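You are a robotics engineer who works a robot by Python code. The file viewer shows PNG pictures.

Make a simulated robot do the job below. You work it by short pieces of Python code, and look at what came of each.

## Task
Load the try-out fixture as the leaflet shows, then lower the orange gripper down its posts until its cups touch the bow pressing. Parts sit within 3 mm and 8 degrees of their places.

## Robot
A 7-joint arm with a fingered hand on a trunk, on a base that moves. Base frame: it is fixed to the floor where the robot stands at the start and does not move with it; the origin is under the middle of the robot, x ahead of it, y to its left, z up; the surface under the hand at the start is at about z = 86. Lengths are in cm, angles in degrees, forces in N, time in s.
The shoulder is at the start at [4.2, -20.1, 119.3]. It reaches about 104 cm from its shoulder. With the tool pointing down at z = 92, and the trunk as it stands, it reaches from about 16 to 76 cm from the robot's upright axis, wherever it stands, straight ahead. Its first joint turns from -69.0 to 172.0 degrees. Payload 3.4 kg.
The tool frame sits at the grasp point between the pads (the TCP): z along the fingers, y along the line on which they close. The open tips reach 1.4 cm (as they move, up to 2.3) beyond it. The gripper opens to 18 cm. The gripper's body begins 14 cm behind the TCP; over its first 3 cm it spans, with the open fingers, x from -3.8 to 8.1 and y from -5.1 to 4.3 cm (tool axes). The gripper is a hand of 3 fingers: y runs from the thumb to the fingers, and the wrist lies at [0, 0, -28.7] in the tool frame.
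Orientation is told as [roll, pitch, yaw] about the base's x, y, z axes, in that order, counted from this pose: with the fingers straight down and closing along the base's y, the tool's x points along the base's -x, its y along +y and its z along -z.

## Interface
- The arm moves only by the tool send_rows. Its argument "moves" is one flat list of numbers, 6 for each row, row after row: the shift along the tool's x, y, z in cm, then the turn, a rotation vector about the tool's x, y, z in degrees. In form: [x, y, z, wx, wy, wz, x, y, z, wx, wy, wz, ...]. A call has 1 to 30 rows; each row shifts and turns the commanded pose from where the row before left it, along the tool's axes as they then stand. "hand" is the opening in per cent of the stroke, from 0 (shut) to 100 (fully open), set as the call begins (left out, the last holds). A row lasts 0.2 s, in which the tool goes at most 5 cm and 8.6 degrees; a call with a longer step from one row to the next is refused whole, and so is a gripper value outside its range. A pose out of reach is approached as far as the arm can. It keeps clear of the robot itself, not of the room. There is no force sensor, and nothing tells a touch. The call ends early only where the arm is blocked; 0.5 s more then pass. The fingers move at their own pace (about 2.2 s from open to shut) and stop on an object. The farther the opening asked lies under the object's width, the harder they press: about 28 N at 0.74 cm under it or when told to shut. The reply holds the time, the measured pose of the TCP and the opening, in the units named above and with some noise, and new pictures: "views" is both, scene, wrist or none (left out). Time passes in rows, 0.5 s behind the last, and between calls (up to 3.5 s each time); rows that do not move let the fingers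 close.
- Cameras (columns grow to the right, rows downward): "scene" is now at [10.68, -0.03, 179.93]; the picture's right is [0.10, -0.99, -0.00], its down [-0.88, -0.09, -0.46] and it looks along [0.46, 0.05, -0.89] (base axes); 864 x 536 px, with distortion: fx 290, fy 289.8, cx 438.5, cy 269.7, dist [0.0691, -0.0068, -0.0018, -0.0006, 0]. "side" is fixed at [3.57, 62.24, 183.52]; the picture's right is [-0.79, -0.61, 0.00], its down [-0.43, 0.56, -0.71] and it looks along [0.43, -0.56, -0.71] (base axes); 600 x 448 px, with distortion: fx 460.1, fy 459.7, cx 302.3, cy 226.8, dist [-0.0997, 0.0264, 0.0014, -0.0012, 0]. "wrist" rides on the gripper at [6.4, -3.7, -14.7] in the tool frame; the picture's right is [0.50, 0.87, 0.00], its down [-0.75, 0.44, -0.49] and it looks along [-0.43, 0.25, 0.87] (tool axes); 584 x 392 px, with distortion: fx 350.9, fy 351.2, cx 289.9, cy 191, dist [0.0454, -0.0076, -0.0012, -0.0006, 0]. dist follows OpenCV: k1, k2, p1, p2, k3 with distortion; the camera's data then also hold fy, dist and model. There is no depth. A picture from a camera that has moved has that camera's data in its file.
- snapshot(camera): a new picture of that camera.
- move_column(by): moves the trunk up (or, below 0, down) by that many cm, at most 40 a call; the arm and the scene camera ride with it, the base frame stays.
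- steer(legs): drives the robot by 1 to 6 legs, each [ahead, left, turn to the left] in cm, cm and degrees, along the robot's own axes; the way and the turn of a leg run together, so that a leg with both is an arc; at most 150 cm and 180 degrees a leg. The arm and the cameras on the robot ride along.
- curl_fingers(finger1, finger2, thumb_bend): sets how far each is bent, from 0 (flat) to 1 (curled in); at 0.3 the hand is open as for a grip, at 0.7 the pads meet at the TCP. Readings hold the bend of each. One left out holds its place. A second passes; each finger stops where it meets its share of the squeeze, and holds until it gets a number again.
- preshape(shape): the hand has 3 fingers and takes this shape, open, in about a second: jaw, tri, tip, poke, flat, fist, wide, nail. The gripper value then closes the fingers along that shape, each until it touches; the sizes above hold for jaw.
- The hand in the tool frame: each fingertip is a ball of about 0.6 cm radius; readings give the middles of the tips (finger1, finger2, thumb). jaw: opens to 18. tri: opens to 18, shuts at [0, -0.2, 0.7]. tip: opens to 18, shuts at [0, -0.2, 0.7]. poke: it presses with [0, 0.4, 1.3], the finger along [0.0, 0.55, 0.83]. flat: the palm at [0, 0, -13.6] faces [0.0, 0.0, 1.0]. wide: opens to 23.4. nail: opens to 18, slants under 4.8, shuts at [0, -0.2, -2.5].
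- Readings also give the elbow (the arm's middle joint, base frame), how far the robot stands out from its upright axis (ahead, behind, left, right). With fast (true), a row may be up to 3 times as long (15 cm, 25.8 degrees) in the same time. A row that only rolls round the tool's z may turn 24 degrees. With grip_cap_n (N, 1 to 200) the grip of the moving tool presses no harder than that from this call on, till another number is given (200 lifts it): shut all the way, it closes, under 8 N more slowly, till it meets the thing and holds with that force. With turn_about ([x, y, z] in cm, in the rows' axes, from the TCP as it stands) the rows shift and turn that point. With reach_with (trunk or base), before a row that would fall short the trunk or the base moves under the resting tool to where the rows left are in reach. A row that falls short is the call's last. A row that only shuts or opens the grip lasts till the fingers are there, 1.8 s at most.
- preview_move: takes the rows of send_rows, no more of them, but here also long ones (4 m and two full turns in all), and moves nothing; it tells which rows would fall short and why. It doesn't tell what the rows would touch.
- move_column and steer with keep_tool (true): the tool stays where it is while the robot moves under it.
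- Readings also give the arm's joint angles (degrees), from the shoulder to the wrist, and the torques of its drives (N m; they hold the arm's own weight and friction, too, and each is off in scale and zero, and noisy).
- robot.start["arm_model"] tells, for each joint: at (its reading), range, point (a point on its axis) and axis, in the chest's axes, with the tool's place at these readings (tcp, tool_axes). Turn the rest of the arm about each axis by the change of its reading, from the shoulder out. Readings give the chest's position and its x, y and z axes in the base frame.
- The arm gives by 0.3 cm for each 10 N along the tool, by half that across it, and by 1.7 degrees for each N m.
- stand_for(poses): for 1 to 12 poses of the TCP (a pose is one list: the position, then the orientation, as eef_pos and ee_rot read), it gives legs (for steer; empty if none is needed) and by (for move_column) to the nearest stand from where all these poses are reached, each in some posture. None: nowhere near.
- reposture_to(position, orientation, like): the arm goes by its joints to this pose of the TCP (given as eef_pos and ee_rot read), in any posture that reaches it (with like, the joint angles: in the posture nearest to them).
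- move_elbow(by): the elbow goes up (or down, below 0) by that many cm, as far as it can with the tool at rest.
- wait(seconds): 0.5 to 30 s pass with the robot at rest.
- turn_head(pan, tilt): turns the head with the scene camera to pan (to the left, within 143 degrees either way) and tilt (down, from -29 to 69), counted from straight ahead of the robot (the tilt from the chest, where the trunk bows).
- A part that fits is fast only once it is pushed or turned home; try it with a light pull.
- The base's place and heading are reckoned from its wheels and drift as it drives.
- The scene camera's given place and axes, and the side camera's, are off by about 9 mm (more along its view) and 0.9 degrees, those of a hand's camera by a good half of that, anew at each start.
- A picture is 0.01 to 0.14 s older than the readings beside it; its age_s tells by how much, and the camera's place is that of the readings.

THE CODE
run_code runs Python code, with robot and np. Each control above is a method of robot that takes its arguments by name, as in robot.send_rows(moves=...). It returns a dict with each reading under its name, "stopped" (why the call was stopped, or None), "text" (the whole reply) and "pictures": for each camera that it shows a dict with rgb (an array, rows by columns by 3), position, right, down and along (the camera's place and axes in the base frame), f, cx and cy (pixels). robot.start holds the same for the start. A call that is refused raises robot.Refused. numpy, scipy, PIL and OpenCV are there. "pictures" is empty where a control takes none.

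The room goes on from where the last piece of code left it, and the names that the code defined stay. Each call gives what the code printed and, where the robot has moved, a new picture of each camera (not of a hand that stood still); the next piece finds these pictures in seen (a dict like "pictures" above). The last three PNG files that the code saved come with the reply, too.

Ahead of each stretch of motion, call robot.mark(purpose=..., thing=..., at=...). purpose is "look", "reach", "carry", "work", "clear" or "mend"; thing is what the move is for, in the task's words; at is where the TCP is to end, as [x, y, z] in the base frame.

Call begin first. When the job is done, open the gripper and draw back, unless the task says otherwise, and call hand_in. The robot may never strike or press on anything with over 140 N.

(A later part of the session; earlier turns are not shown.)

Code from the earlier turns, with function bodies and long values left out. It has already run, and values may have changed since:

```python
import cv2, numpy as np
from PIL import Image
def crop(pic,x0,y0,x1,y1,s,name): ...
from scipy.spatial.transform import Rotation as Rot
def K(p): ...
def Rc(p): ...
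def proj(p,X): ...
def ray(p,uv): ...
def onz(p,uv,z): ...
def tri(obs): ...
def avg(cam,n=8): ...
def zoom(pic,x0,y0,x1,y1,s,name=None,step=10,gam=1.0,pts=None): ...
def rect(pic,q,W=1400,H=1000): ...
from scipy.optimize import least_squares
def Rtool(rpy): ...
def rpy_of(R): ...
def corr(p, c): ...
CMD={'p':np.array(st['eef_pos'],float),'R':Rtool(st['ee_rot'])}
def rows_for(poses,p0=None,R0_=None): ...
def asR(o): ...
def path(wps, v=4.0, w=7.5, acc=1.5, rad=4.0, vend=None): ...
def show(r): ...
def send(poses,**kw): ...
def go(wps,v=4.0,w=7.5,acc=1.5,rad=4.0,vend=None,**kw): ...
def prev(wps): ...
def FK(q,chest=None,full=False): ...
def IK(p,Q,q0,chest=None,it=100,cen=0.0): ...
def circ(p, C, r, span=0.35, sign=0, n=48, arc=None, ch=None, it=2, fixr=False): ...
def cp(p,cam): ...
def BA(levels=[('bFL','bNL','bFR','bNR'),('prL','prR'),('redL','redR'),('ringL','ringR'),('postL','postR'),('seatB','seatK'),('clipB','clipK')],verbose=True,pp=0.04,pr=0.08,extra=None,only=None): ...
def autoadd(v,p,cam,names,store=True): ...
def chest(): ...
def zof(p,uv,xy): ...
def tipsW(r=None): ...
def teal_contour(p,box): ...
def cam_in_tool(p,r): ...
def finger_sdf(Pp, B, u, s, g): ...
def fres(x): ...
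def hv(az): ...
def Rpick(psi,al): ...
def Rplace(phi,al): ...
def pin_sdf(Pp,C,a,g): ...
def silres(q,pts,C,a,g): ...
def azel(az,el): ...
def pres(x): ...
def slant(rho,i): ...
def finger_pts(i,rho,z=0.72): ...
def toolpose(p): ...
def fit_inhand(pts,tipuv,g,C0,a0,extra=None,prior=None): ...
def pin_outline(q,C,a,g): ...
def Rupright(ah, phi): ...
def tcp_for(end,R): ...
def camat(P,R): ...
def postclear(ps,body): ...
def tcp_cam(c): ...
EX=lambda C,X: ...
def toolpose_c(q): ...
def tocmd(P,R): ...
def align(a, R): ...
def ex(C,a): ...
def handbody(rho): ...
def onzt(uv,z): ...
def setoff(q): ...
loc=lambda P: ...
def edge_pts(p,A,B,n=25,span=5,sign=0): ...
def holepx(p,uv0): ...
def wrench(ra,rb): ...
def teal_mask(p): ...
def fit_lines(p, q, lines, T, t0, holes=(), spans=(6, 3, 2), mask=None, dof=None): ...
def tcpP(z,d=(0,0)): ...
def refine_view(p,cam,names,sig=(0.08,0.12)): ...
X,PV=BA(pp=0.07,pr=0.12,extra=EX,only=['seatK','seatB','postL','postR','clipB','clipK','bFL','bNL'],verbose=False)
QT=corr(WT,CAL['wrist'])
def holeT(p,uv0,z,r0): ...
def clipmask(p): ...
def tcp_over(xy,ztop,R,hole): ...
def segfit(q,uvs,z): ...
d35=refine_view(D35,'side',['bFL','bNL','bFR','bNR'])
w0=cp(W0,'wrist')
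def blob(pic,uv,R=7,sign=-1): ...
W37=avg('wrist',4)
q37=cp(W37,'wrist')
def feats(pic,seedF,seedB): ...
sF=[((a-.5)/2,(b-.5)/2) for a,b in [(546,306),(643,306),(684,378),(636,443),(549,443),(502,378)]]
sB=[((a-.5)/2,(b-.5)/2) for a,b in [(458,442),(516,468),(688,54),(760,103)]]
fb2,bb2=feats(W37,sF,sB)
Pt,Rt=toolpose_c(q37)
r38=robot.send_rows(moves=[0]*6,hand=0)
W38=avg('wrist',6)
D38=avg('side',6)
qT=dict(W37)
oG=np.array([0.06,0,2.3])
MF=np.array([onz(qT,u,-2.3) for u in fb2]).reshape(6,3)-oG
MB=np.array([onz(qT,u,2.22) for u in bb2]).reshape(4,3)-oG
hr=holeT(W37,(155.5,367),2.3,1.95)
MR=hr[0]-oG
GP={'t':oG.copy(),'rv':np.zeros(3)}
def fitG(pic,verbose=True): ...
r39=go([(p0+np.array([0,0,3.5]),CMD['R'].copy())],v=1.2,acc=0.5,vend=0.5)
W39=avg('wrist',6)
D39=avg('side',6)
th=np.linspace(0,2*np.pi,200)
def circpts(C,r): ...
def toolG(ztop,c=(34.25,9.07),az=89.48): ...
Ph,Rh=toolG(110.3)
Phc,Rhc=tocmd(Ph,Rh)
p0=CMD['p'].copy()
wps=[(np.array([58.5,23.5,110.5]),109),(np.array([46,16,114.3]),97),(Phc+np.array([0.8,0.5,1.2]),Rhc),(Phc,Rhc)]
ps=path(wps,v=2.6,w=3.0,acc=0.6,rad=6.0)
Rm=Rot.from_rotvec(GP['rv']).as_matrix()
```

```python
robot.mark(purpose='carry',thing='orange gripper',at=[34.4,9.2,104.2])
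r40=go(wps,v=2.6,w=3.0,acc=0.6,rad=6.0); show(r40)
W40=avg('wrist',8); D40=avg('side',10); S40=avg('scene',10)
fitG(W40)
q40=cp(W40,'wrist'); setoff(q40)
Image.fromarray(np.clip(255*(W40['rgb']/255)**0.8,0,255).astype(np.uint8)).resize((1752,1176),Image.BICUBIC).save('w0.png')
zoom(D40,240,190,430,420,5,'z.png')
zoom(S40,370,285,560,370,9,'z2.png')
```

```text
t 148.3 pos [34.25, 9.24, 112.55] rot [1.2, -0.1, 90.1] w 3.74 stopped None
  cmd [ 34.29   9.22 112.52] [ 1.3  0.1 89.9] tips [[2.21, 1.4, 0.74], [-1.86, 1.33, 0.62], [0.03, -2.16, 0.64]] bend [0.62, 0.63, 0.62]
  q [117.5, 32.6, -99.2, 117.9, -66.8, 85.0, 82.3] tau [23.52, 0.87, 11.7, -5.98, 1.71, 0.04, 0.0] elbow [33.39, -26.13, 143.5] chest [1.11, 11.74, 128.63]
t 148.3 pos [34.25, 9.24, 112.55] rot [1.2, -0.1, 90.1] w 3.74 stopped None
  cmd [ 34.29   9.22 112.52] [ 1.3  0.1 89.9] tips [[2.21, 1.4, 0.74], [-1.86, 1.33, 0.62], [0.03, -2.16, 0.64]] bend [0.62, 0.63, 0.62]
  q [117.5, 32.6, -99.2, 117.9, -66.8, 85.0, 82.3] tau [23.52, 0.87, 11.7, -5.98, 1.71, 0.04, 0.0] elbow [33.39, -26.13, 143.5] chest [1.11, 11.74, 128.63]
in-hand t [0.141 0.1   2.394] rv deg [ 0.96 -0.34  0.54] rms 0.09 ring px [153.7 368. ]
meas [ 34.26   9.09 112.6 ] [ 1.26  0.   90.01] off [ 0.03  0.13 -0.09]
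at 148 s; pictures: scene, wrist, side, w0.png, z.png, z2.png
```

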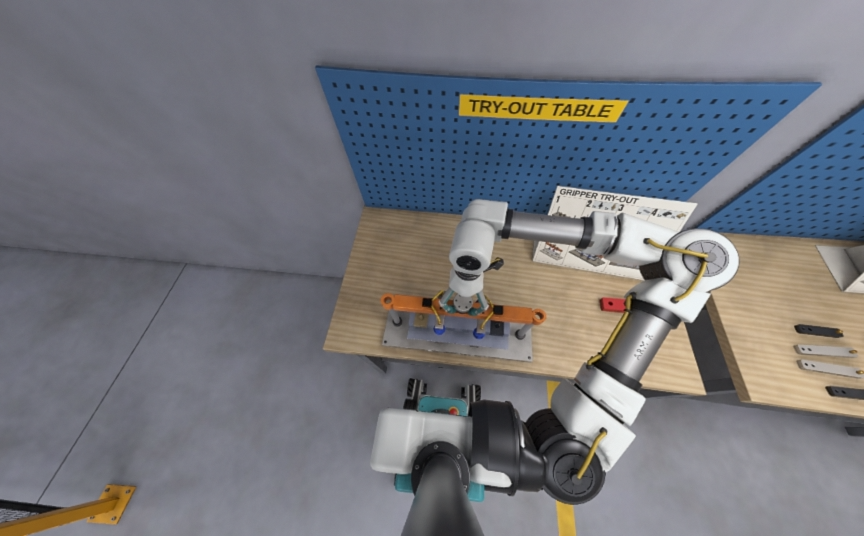

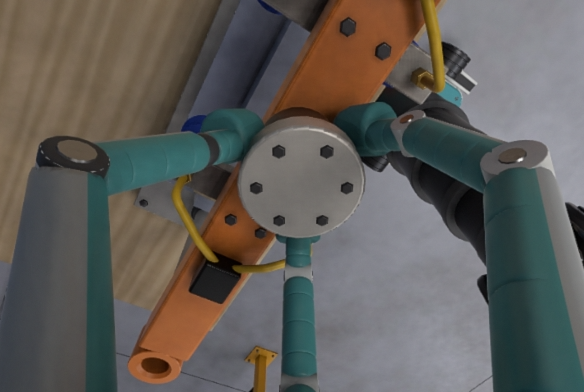

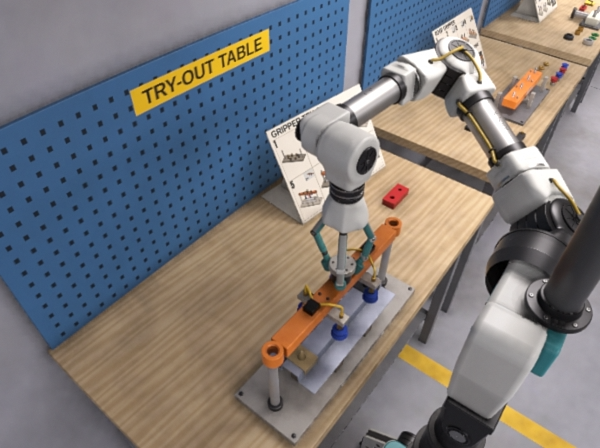

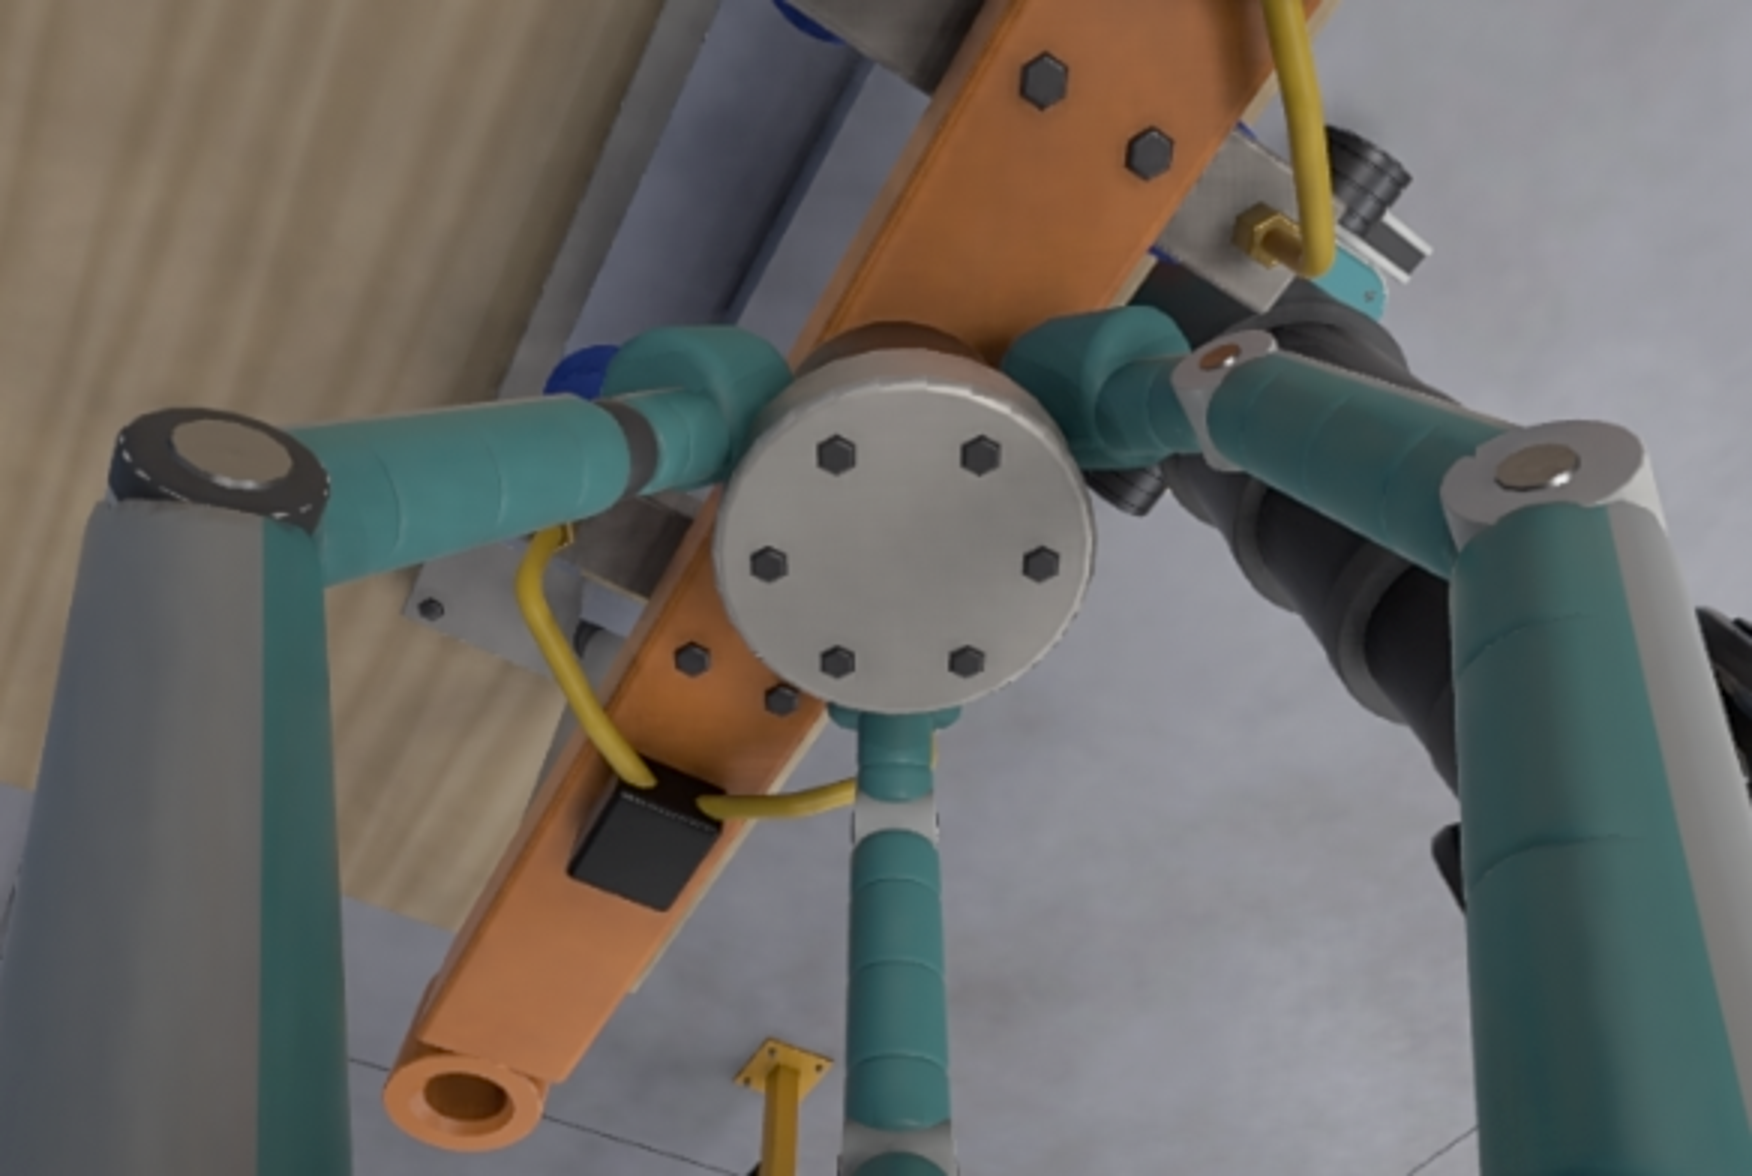

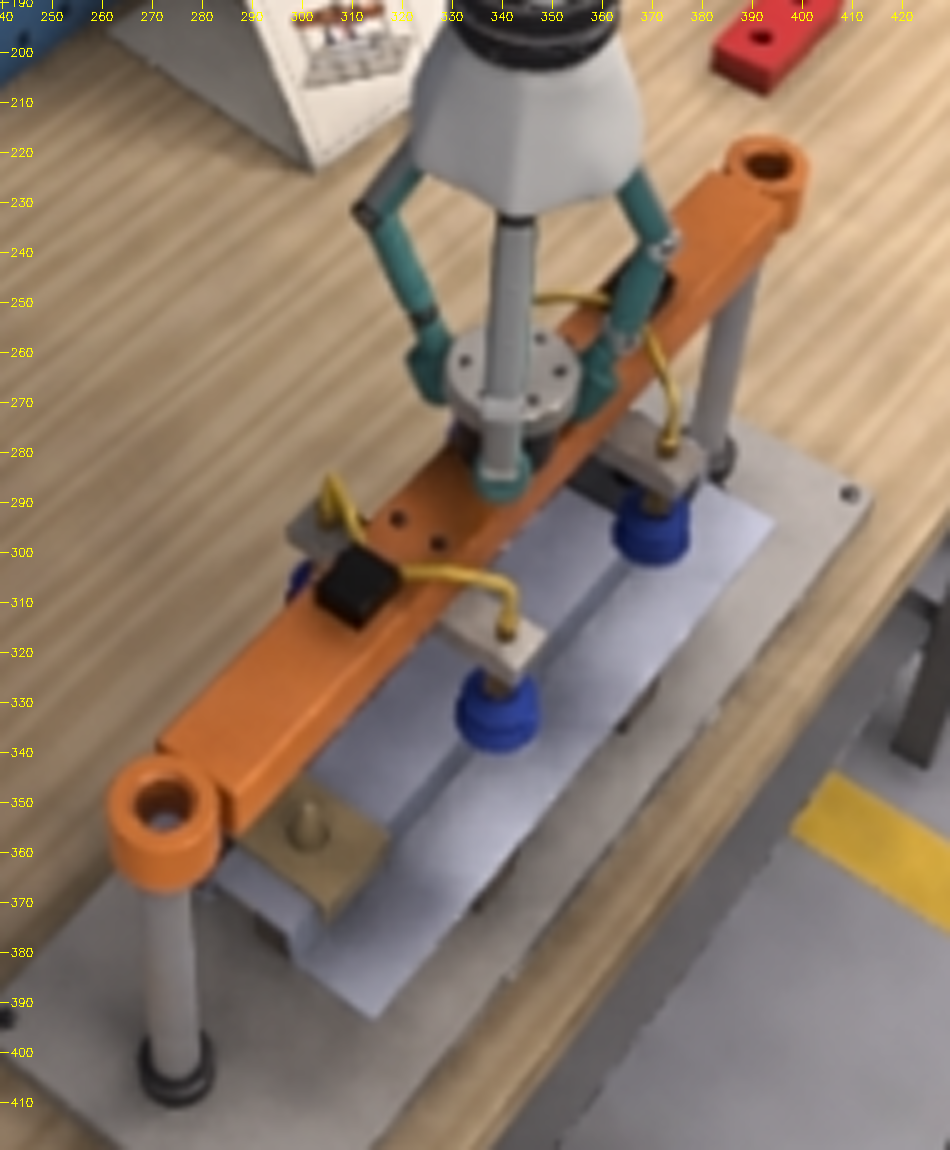

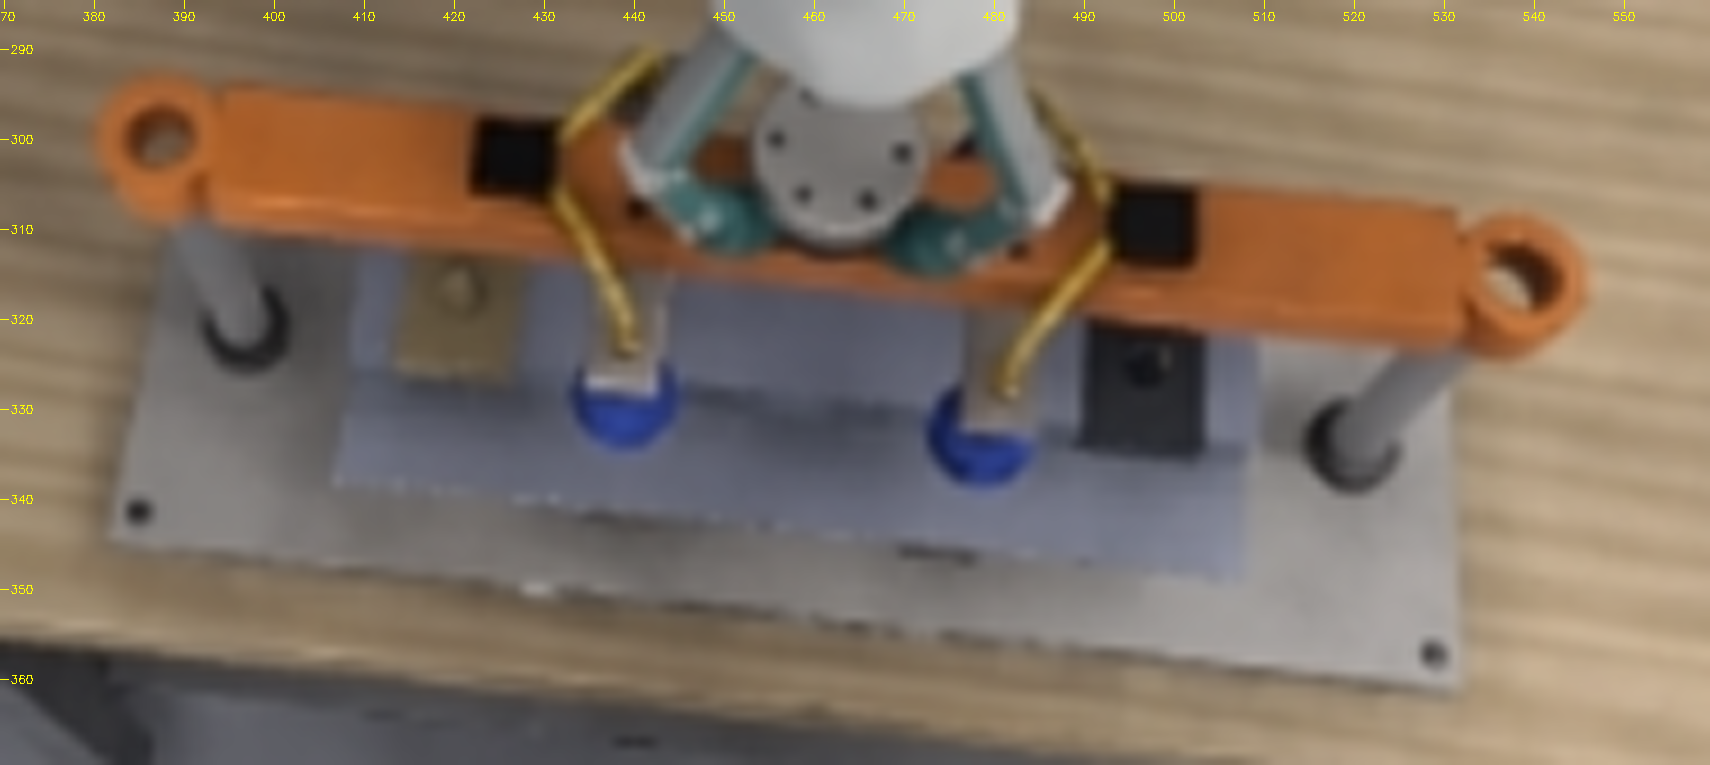

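```python
def ringsW(q):
    Pt,Rt=toolpose_c(q); Rm=Rot.from_rotvec(GP['rv']).as_matrix()
    f=lambda m:Pt+Rt@(GP['t']+Rm@np.array(m))
    return f([-21.53,0,0]),f([21.47,0,0]),Rt@Rm
a,b,RG=ringsW(q40); print('wrist',a,b,rpy_of(RG))
print('bFL seen',circ(q40,X['bFL'],0.5,span=0.4)[:3],X['bFL'])
s40=refine_view(S40,'scene',['bNL','bNR']); d40=refine_view(D40,'side',['bFL','bNL','bNR'])
res={}
for nm,c in (('L',a),('R',b)):
    o=[]
    for q in (s40,d40):
        C,rr,e,uv,_=circ(q,c,1.1,span=0.35); print(nm,C.round(2),round(rr,2),round(e,3),uv)
        o.append((q,uv))
    print(nm,tri(o))
print(proj(d40,a),proj(d40,b),proj(s40,a),proj(s40,b))
# post axis overlays
zz=np.arange(90,111,1.0)
PL=np.c_[np.full_like(zz,34.44),np.full_like(zz,30.57),zz]; PR=np.c_[np.full_like(zz,34.06),np.full_like(zz,-12.43),zz]
zoom(D40,250,335,300,415,12,'z.png',step=5,pts=np.vstack([proj(d40,PL),proj(d40,circpts(np.array([34.44,30.57,a[2]]),1.98)[::8])]))
zoom(D40,365,210,415,290,12,'z2.png',step=5,pts=np.vstack([proj(d40,PR),proj(d40,circpts(np.array([34.06,-12.43,b[2]]),1.98)[::8])]))
zoom(S40,375,288,555,345,10,'z3.png',step=10,pts=np.vstack([proj(s40,PR),proj(s40,PL),proj(s40,circpts(np.array([34.06,-12.43,b[2]]),1.98)[::8]),proj(s40,circpts(np.array([34.44,30.57,a[2]]),1.98)[::8])]))
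```

```text
wrist [ 34.30691803  30.47627231 110.33992514] [ 33.90422699 -12.52110033 110.08736669] [ 0.29312812 -0.33652597 89.46341321]
bFL seen (array([41.87831698, 33.3468786 , 88.18753446]), np.float64(0.5452021143414324), np.float64(0.022501299075448455)) [41.94422557 33.46008129 88.18753446]
scene ['bNL', 'bNR'] [ 0.    0.01  0.02 -0.03  0.01  0.03] rms 0.52
side ['bFL', 'bNL', 'bNR'] [-0.01 -0.01 -0.    0.02 -0.02  0.04] rms 0.32
L [ 34.11  30.36 110.34] 1.13 0.039 [387.38032836 299.93409329]
L [ 34.15  30.48 110.34] 1.06 0.02 [272.34169255 350.60390582]
L (array([ 34.20772311,  30.40353347, 110.15084532]), [array([ 0. , -0.1]), array([0.1, 0.1])])
R [ 33.83 -12.61 110.09] 1.11 0.067 [539.03964046 315.17226971]
R [ 33.71 -12.36 110.09] 0.99 0.039 [393.02168439 222.93330122]
R (array([ 33.89510304, -12.71082135, 109.75584494]), [array([0. , 0.2]), array([-0.2, -0.1])])
[[271.71535345 350.12116907]] [[392.61585522 222.20583168]] [[387.08761755 299.27320284]] [[538.70191116 314.88296858]]
at 148 s; pictures: z.png, z2.png, z3.png
```

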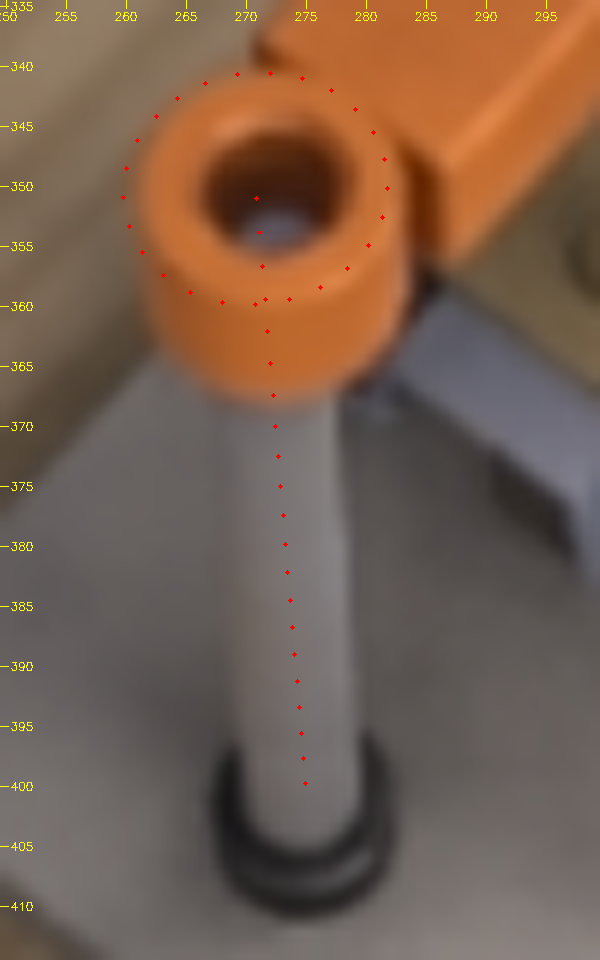

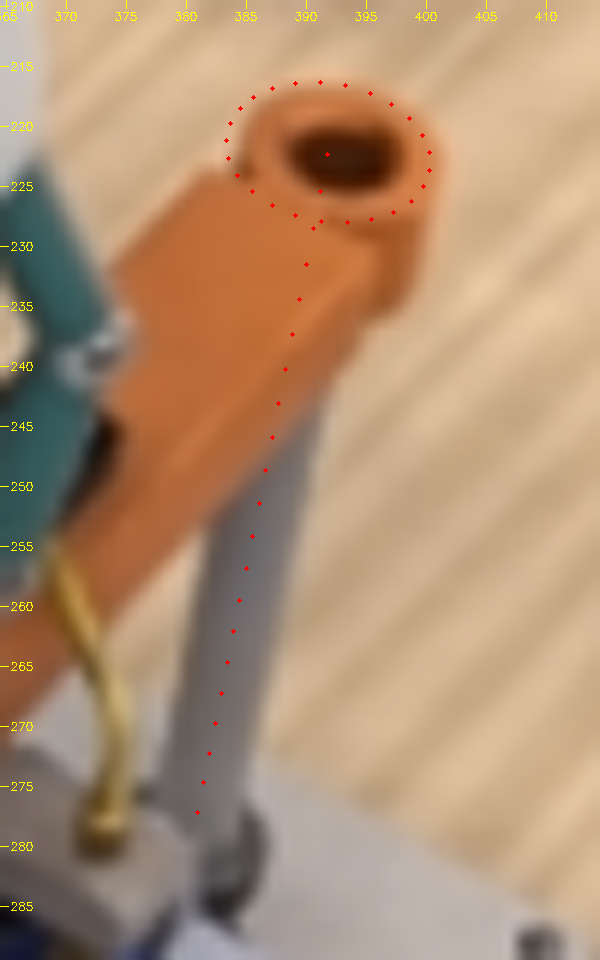

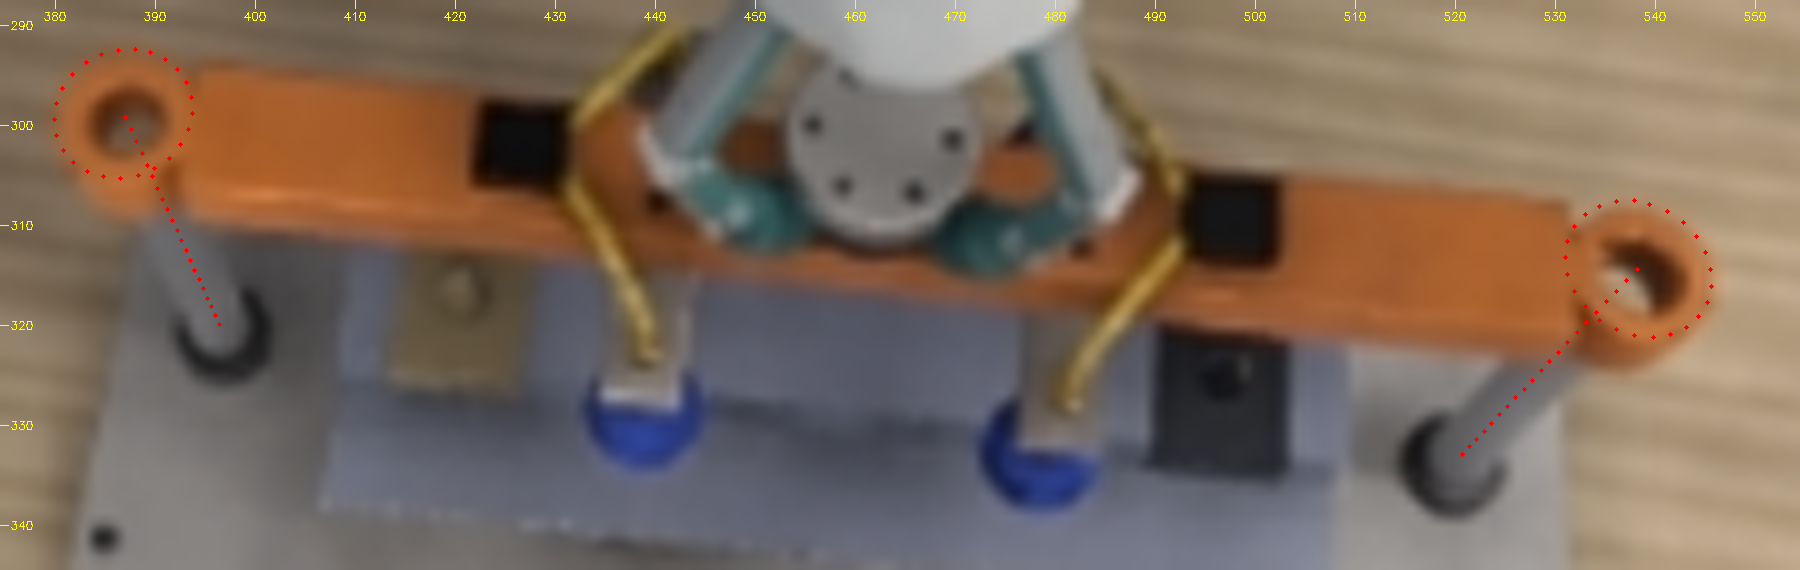

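```python
Pn,Rn=toolG(110.2,c=(34.28,9.07))
Pc,Rc2=tocmd(Pn,Rn); print(Pc-CMD['p'],rpy_of(Rc2))
robot.mark(purpose='work',thing='orange gripper',at=list(np.round(Pn-np.array([0,0,8.3]),1)))
r41=go([(Pc-np.array([0,0,0.8]),Rc2),(Pc-np.array([0,0,4.2]),Rc2)],v=0.7,acc=0.4,rad=0.4,vend=0.5); show(r41)
W41=avg('wrist',8); D41=avg('side',8); S41=avg('scene',6)
fitG(W41)
q41=cp(W41,'wrist'); a,b,RG=ringsW(q41); print('wrist',a,b,rpy_of(RG))
Image.fromarray(np.clip(255*(W41['rgb']/255)**0.8,0,255).astype(np.uint8)).resize((1168,784),Image.BICUBIC).save('w0.png')
zoom(D41,240,190,430,420,5,'z.png')
zoom(S41,370,285,560,370,9,'z2.png')
```

```text
[ 0.16256551  0.13660767 -0.01360857] [ 1.00534993  0.47954601 89.9454384 ]
t 150.3 pos [34.41, 9.33, 108.29] rot [1.4, 0.4, 90.1] w 3.71 stopped None
  cmd [ 34.45   9.36 108.3 ] [ 1.   0.5 89.9] tips [[2.11, 1.39, 0.73], [-1.86, 1.33, 0.62], [0.03, -2.16, 0.64]] bend [0.62, 0.63, 0.62]
  q [114.3, 31.6, -102.4, 119.3, -71.5, 81.5, 83.8] tau [24.42, 0.94, 11.57, -4.09, 1.77, 0.09, -0.07] elbow [34.39, -25.69, 141.78] chest [1.06, 11.71, 128.74]
t 150.3 pos [34.41, 9.33, 108.29] rot [1.4, 0.4, 90.1] w 3.71 stopped None
  cmd [ 34.45   9.36 108.3 ] [ 1.   0.5 89.9] tips [[2.11, 1.39, 0.73], [-1.86, 1.33, 0.62], [0.03, -2.16, 0.64]] bend [0.62, 0.63, 0.62]
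  q [114.3, 31.6, -102.4, 119.3, -71.5, 81.5, 83.8] tau [24.42, 0.94, 11.57, -4.09, 1.77, 0.09, -0.07] elbow [34.39, -25.69, 141.78] chest [1.06, 11.71, 128.74]
in-hand t [0.13  0.095 2.407] rv deg [ 0.98 -0.58  0.67] rms 0.08 ring px [152.7 368.8]
wrist [ 34.46886634  30.62773788 105.92666177] [ 34.06944647 -12.37033906 105.85021896] [ 0.12652054 -0.10185703 89.46778052]
at 150 s; pictures: scene, wrist, side, w0.png, z.png, z2.png
```

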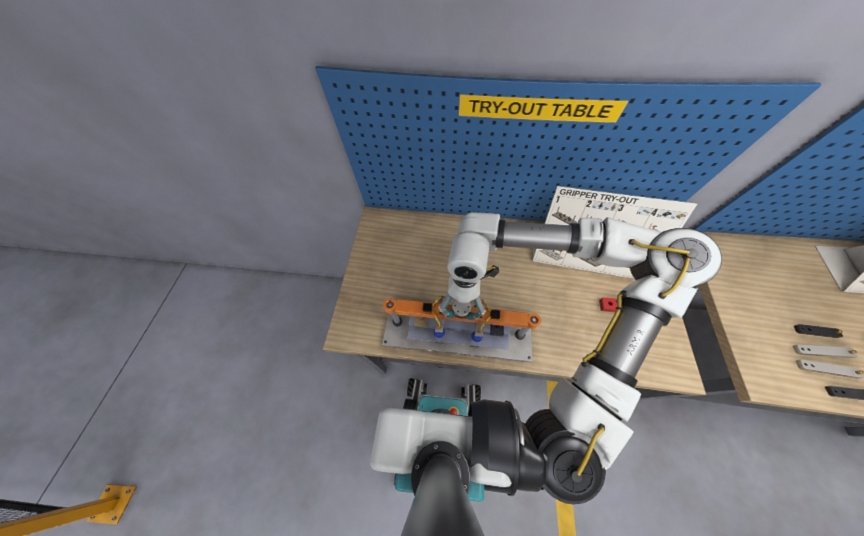

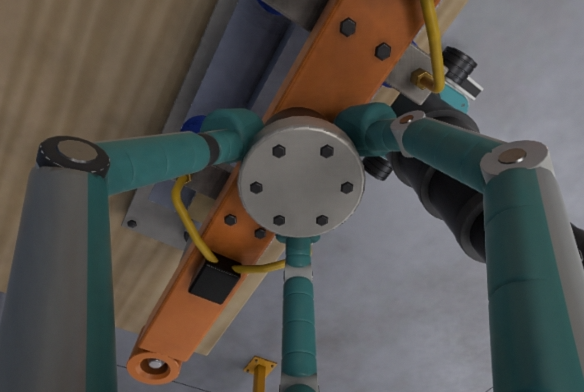

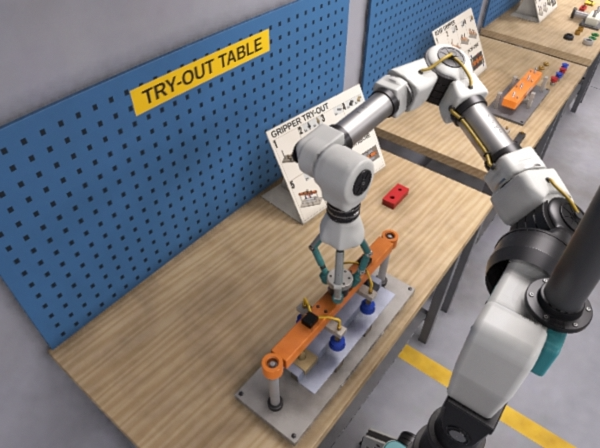

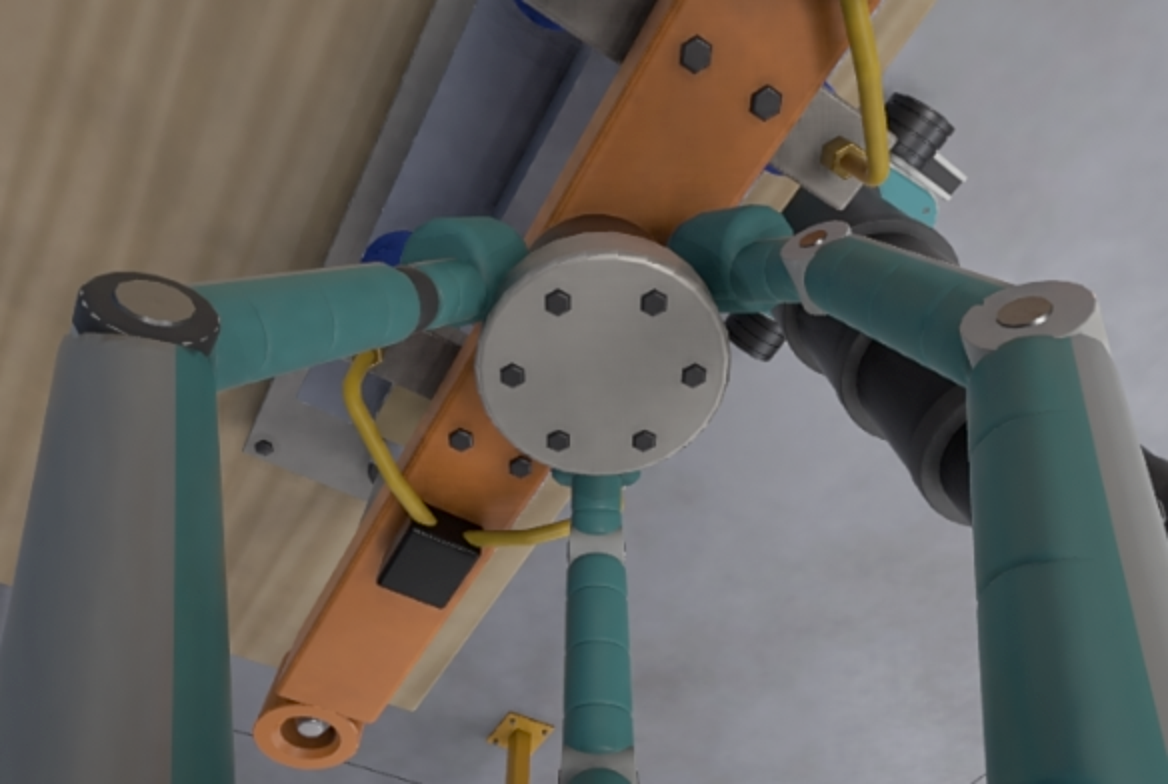

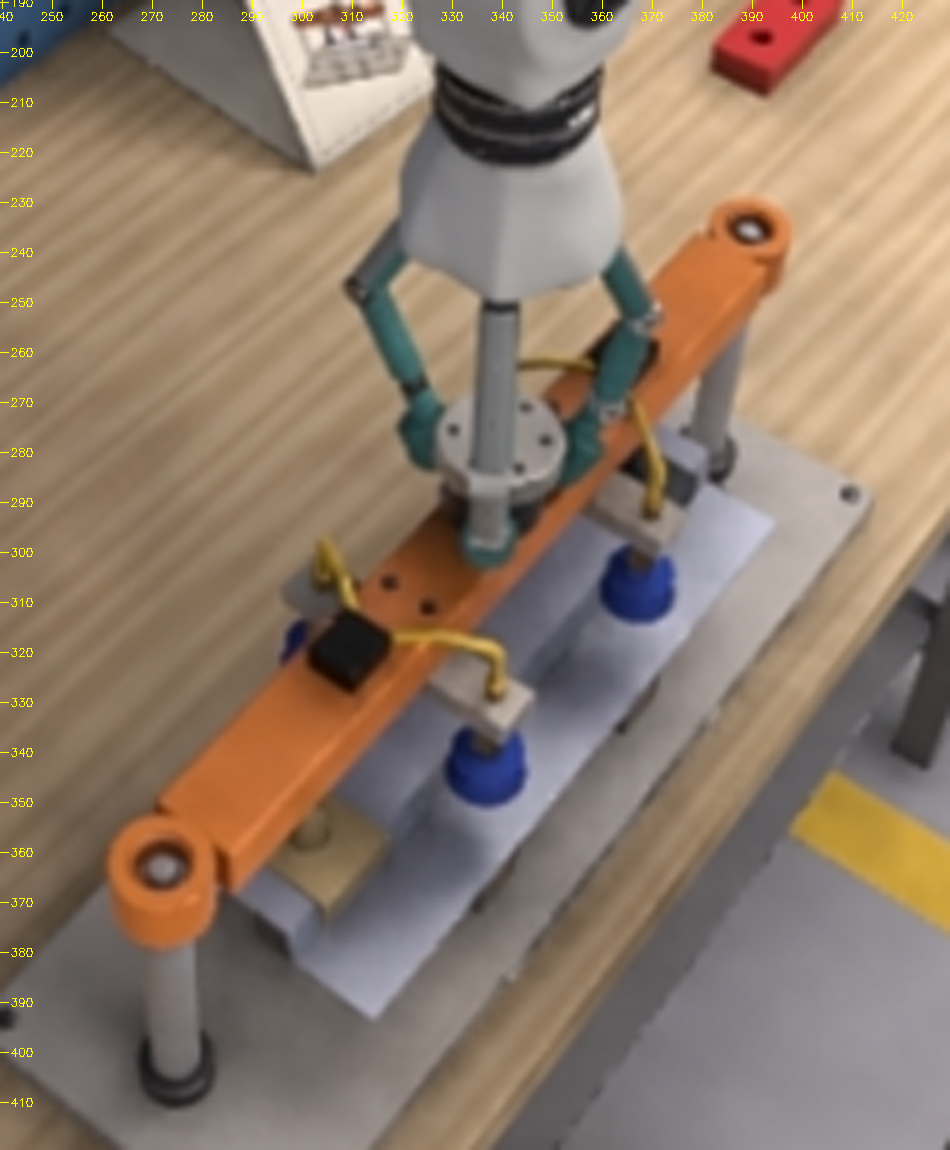

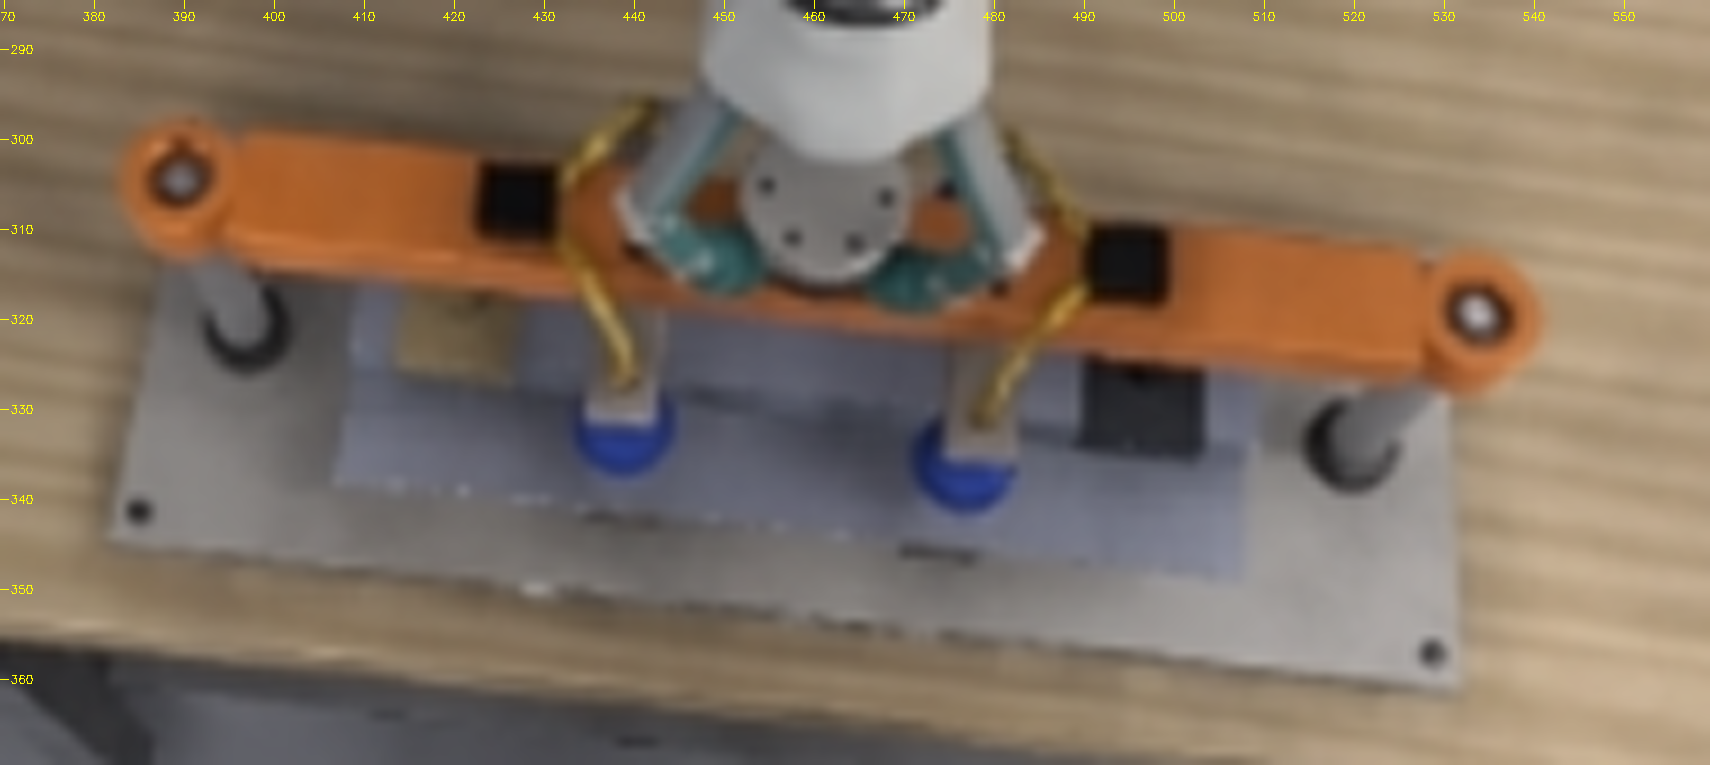

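```python
p0=CMD['p'].copy()
r42=go([(p0-np.array([0,0.03,4.2]),CMD['R'].copy())],v=0.7,acc=0.3,vend=0.2); show(r42)
W42=avg('wrist',8); D42=avg('side',8); S42=avg('scene',6)
try:
    fitG(W42)
    q42=cp(W42,'wrist'); a,b,RG=ringsW(q42); print('wrist',a,b,rpy_of(RG))
except Exception as e: print(e)
Image.fromarray(np.clip(255*(W42['rgb']/255)**0.8,0,255).astype(np.uint8)).resize((1168,784),Image.BICUBIC).save('w0.png')
zoom(D42,240,210,430,420,5,'z.png')
zoom(S42,370,285,560,370,9,'z2.png')
```

```text
t 152.3 pos [34.47, 9.28, 104.47] rot [1.2, 0.4, 90.2] w 3.72 stopped None
  cmd [ 34.45   9.33 104.1 ] [ 1.   0.5 89.9] tips [[2.11, 1.39, 0.73], [-1.86, 1.33, 0.62], [0.03, -2.16, 0.64]] bend [0.62, 0.63, 0.62]
  q [110.9, 31.0, -104.8, 120.1, -76.2, 78.7, 85.2] tau [21.82, 1.33, 9.53, -3.65, 0.82, 0.02, -0.01] elbow [35.56, -24.79, 140.11] chest [1.07, 11.83, 128.86]
t 152.3 pos [34.47, 9.28, 104.47] rot [1.2, 0.4, 90.2] w 3.72 stopped None
  cmd [ 34.45   9.33 104.1 ] [ 1.   0.5 89.9] tips [[2.11, 1.39, 0.73], [-1.86, 1.33, 0.62], [0.03, -2.16, 0.64]] bend [0.62, 0.63, 0.62]
  q [110.9, 31.0, -104.8, 120.1, -76.2, 78.7, 85.2] tau [21.82, 1.33, 9.53, -3.65, 0.82, 0.02, -0.01] elbow [35.56, -24.79, 140.11] chest [1.07, 11.83, 128.86]
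in-hand t [0.135 0.098 2.385] rv deg [ 1.33 -0.22  0.72] rms 0.08 ring px [153.  367.1]
wrist [ 34.51464278  30.60220522 101.95160146] [ 34.02210247 -12.39488655 102.03822267] [-0.10234091  0.11541937 89.34369406]
at 152 s; pictures: scene, wrist, side, w0.png, z.png, z2.png
```

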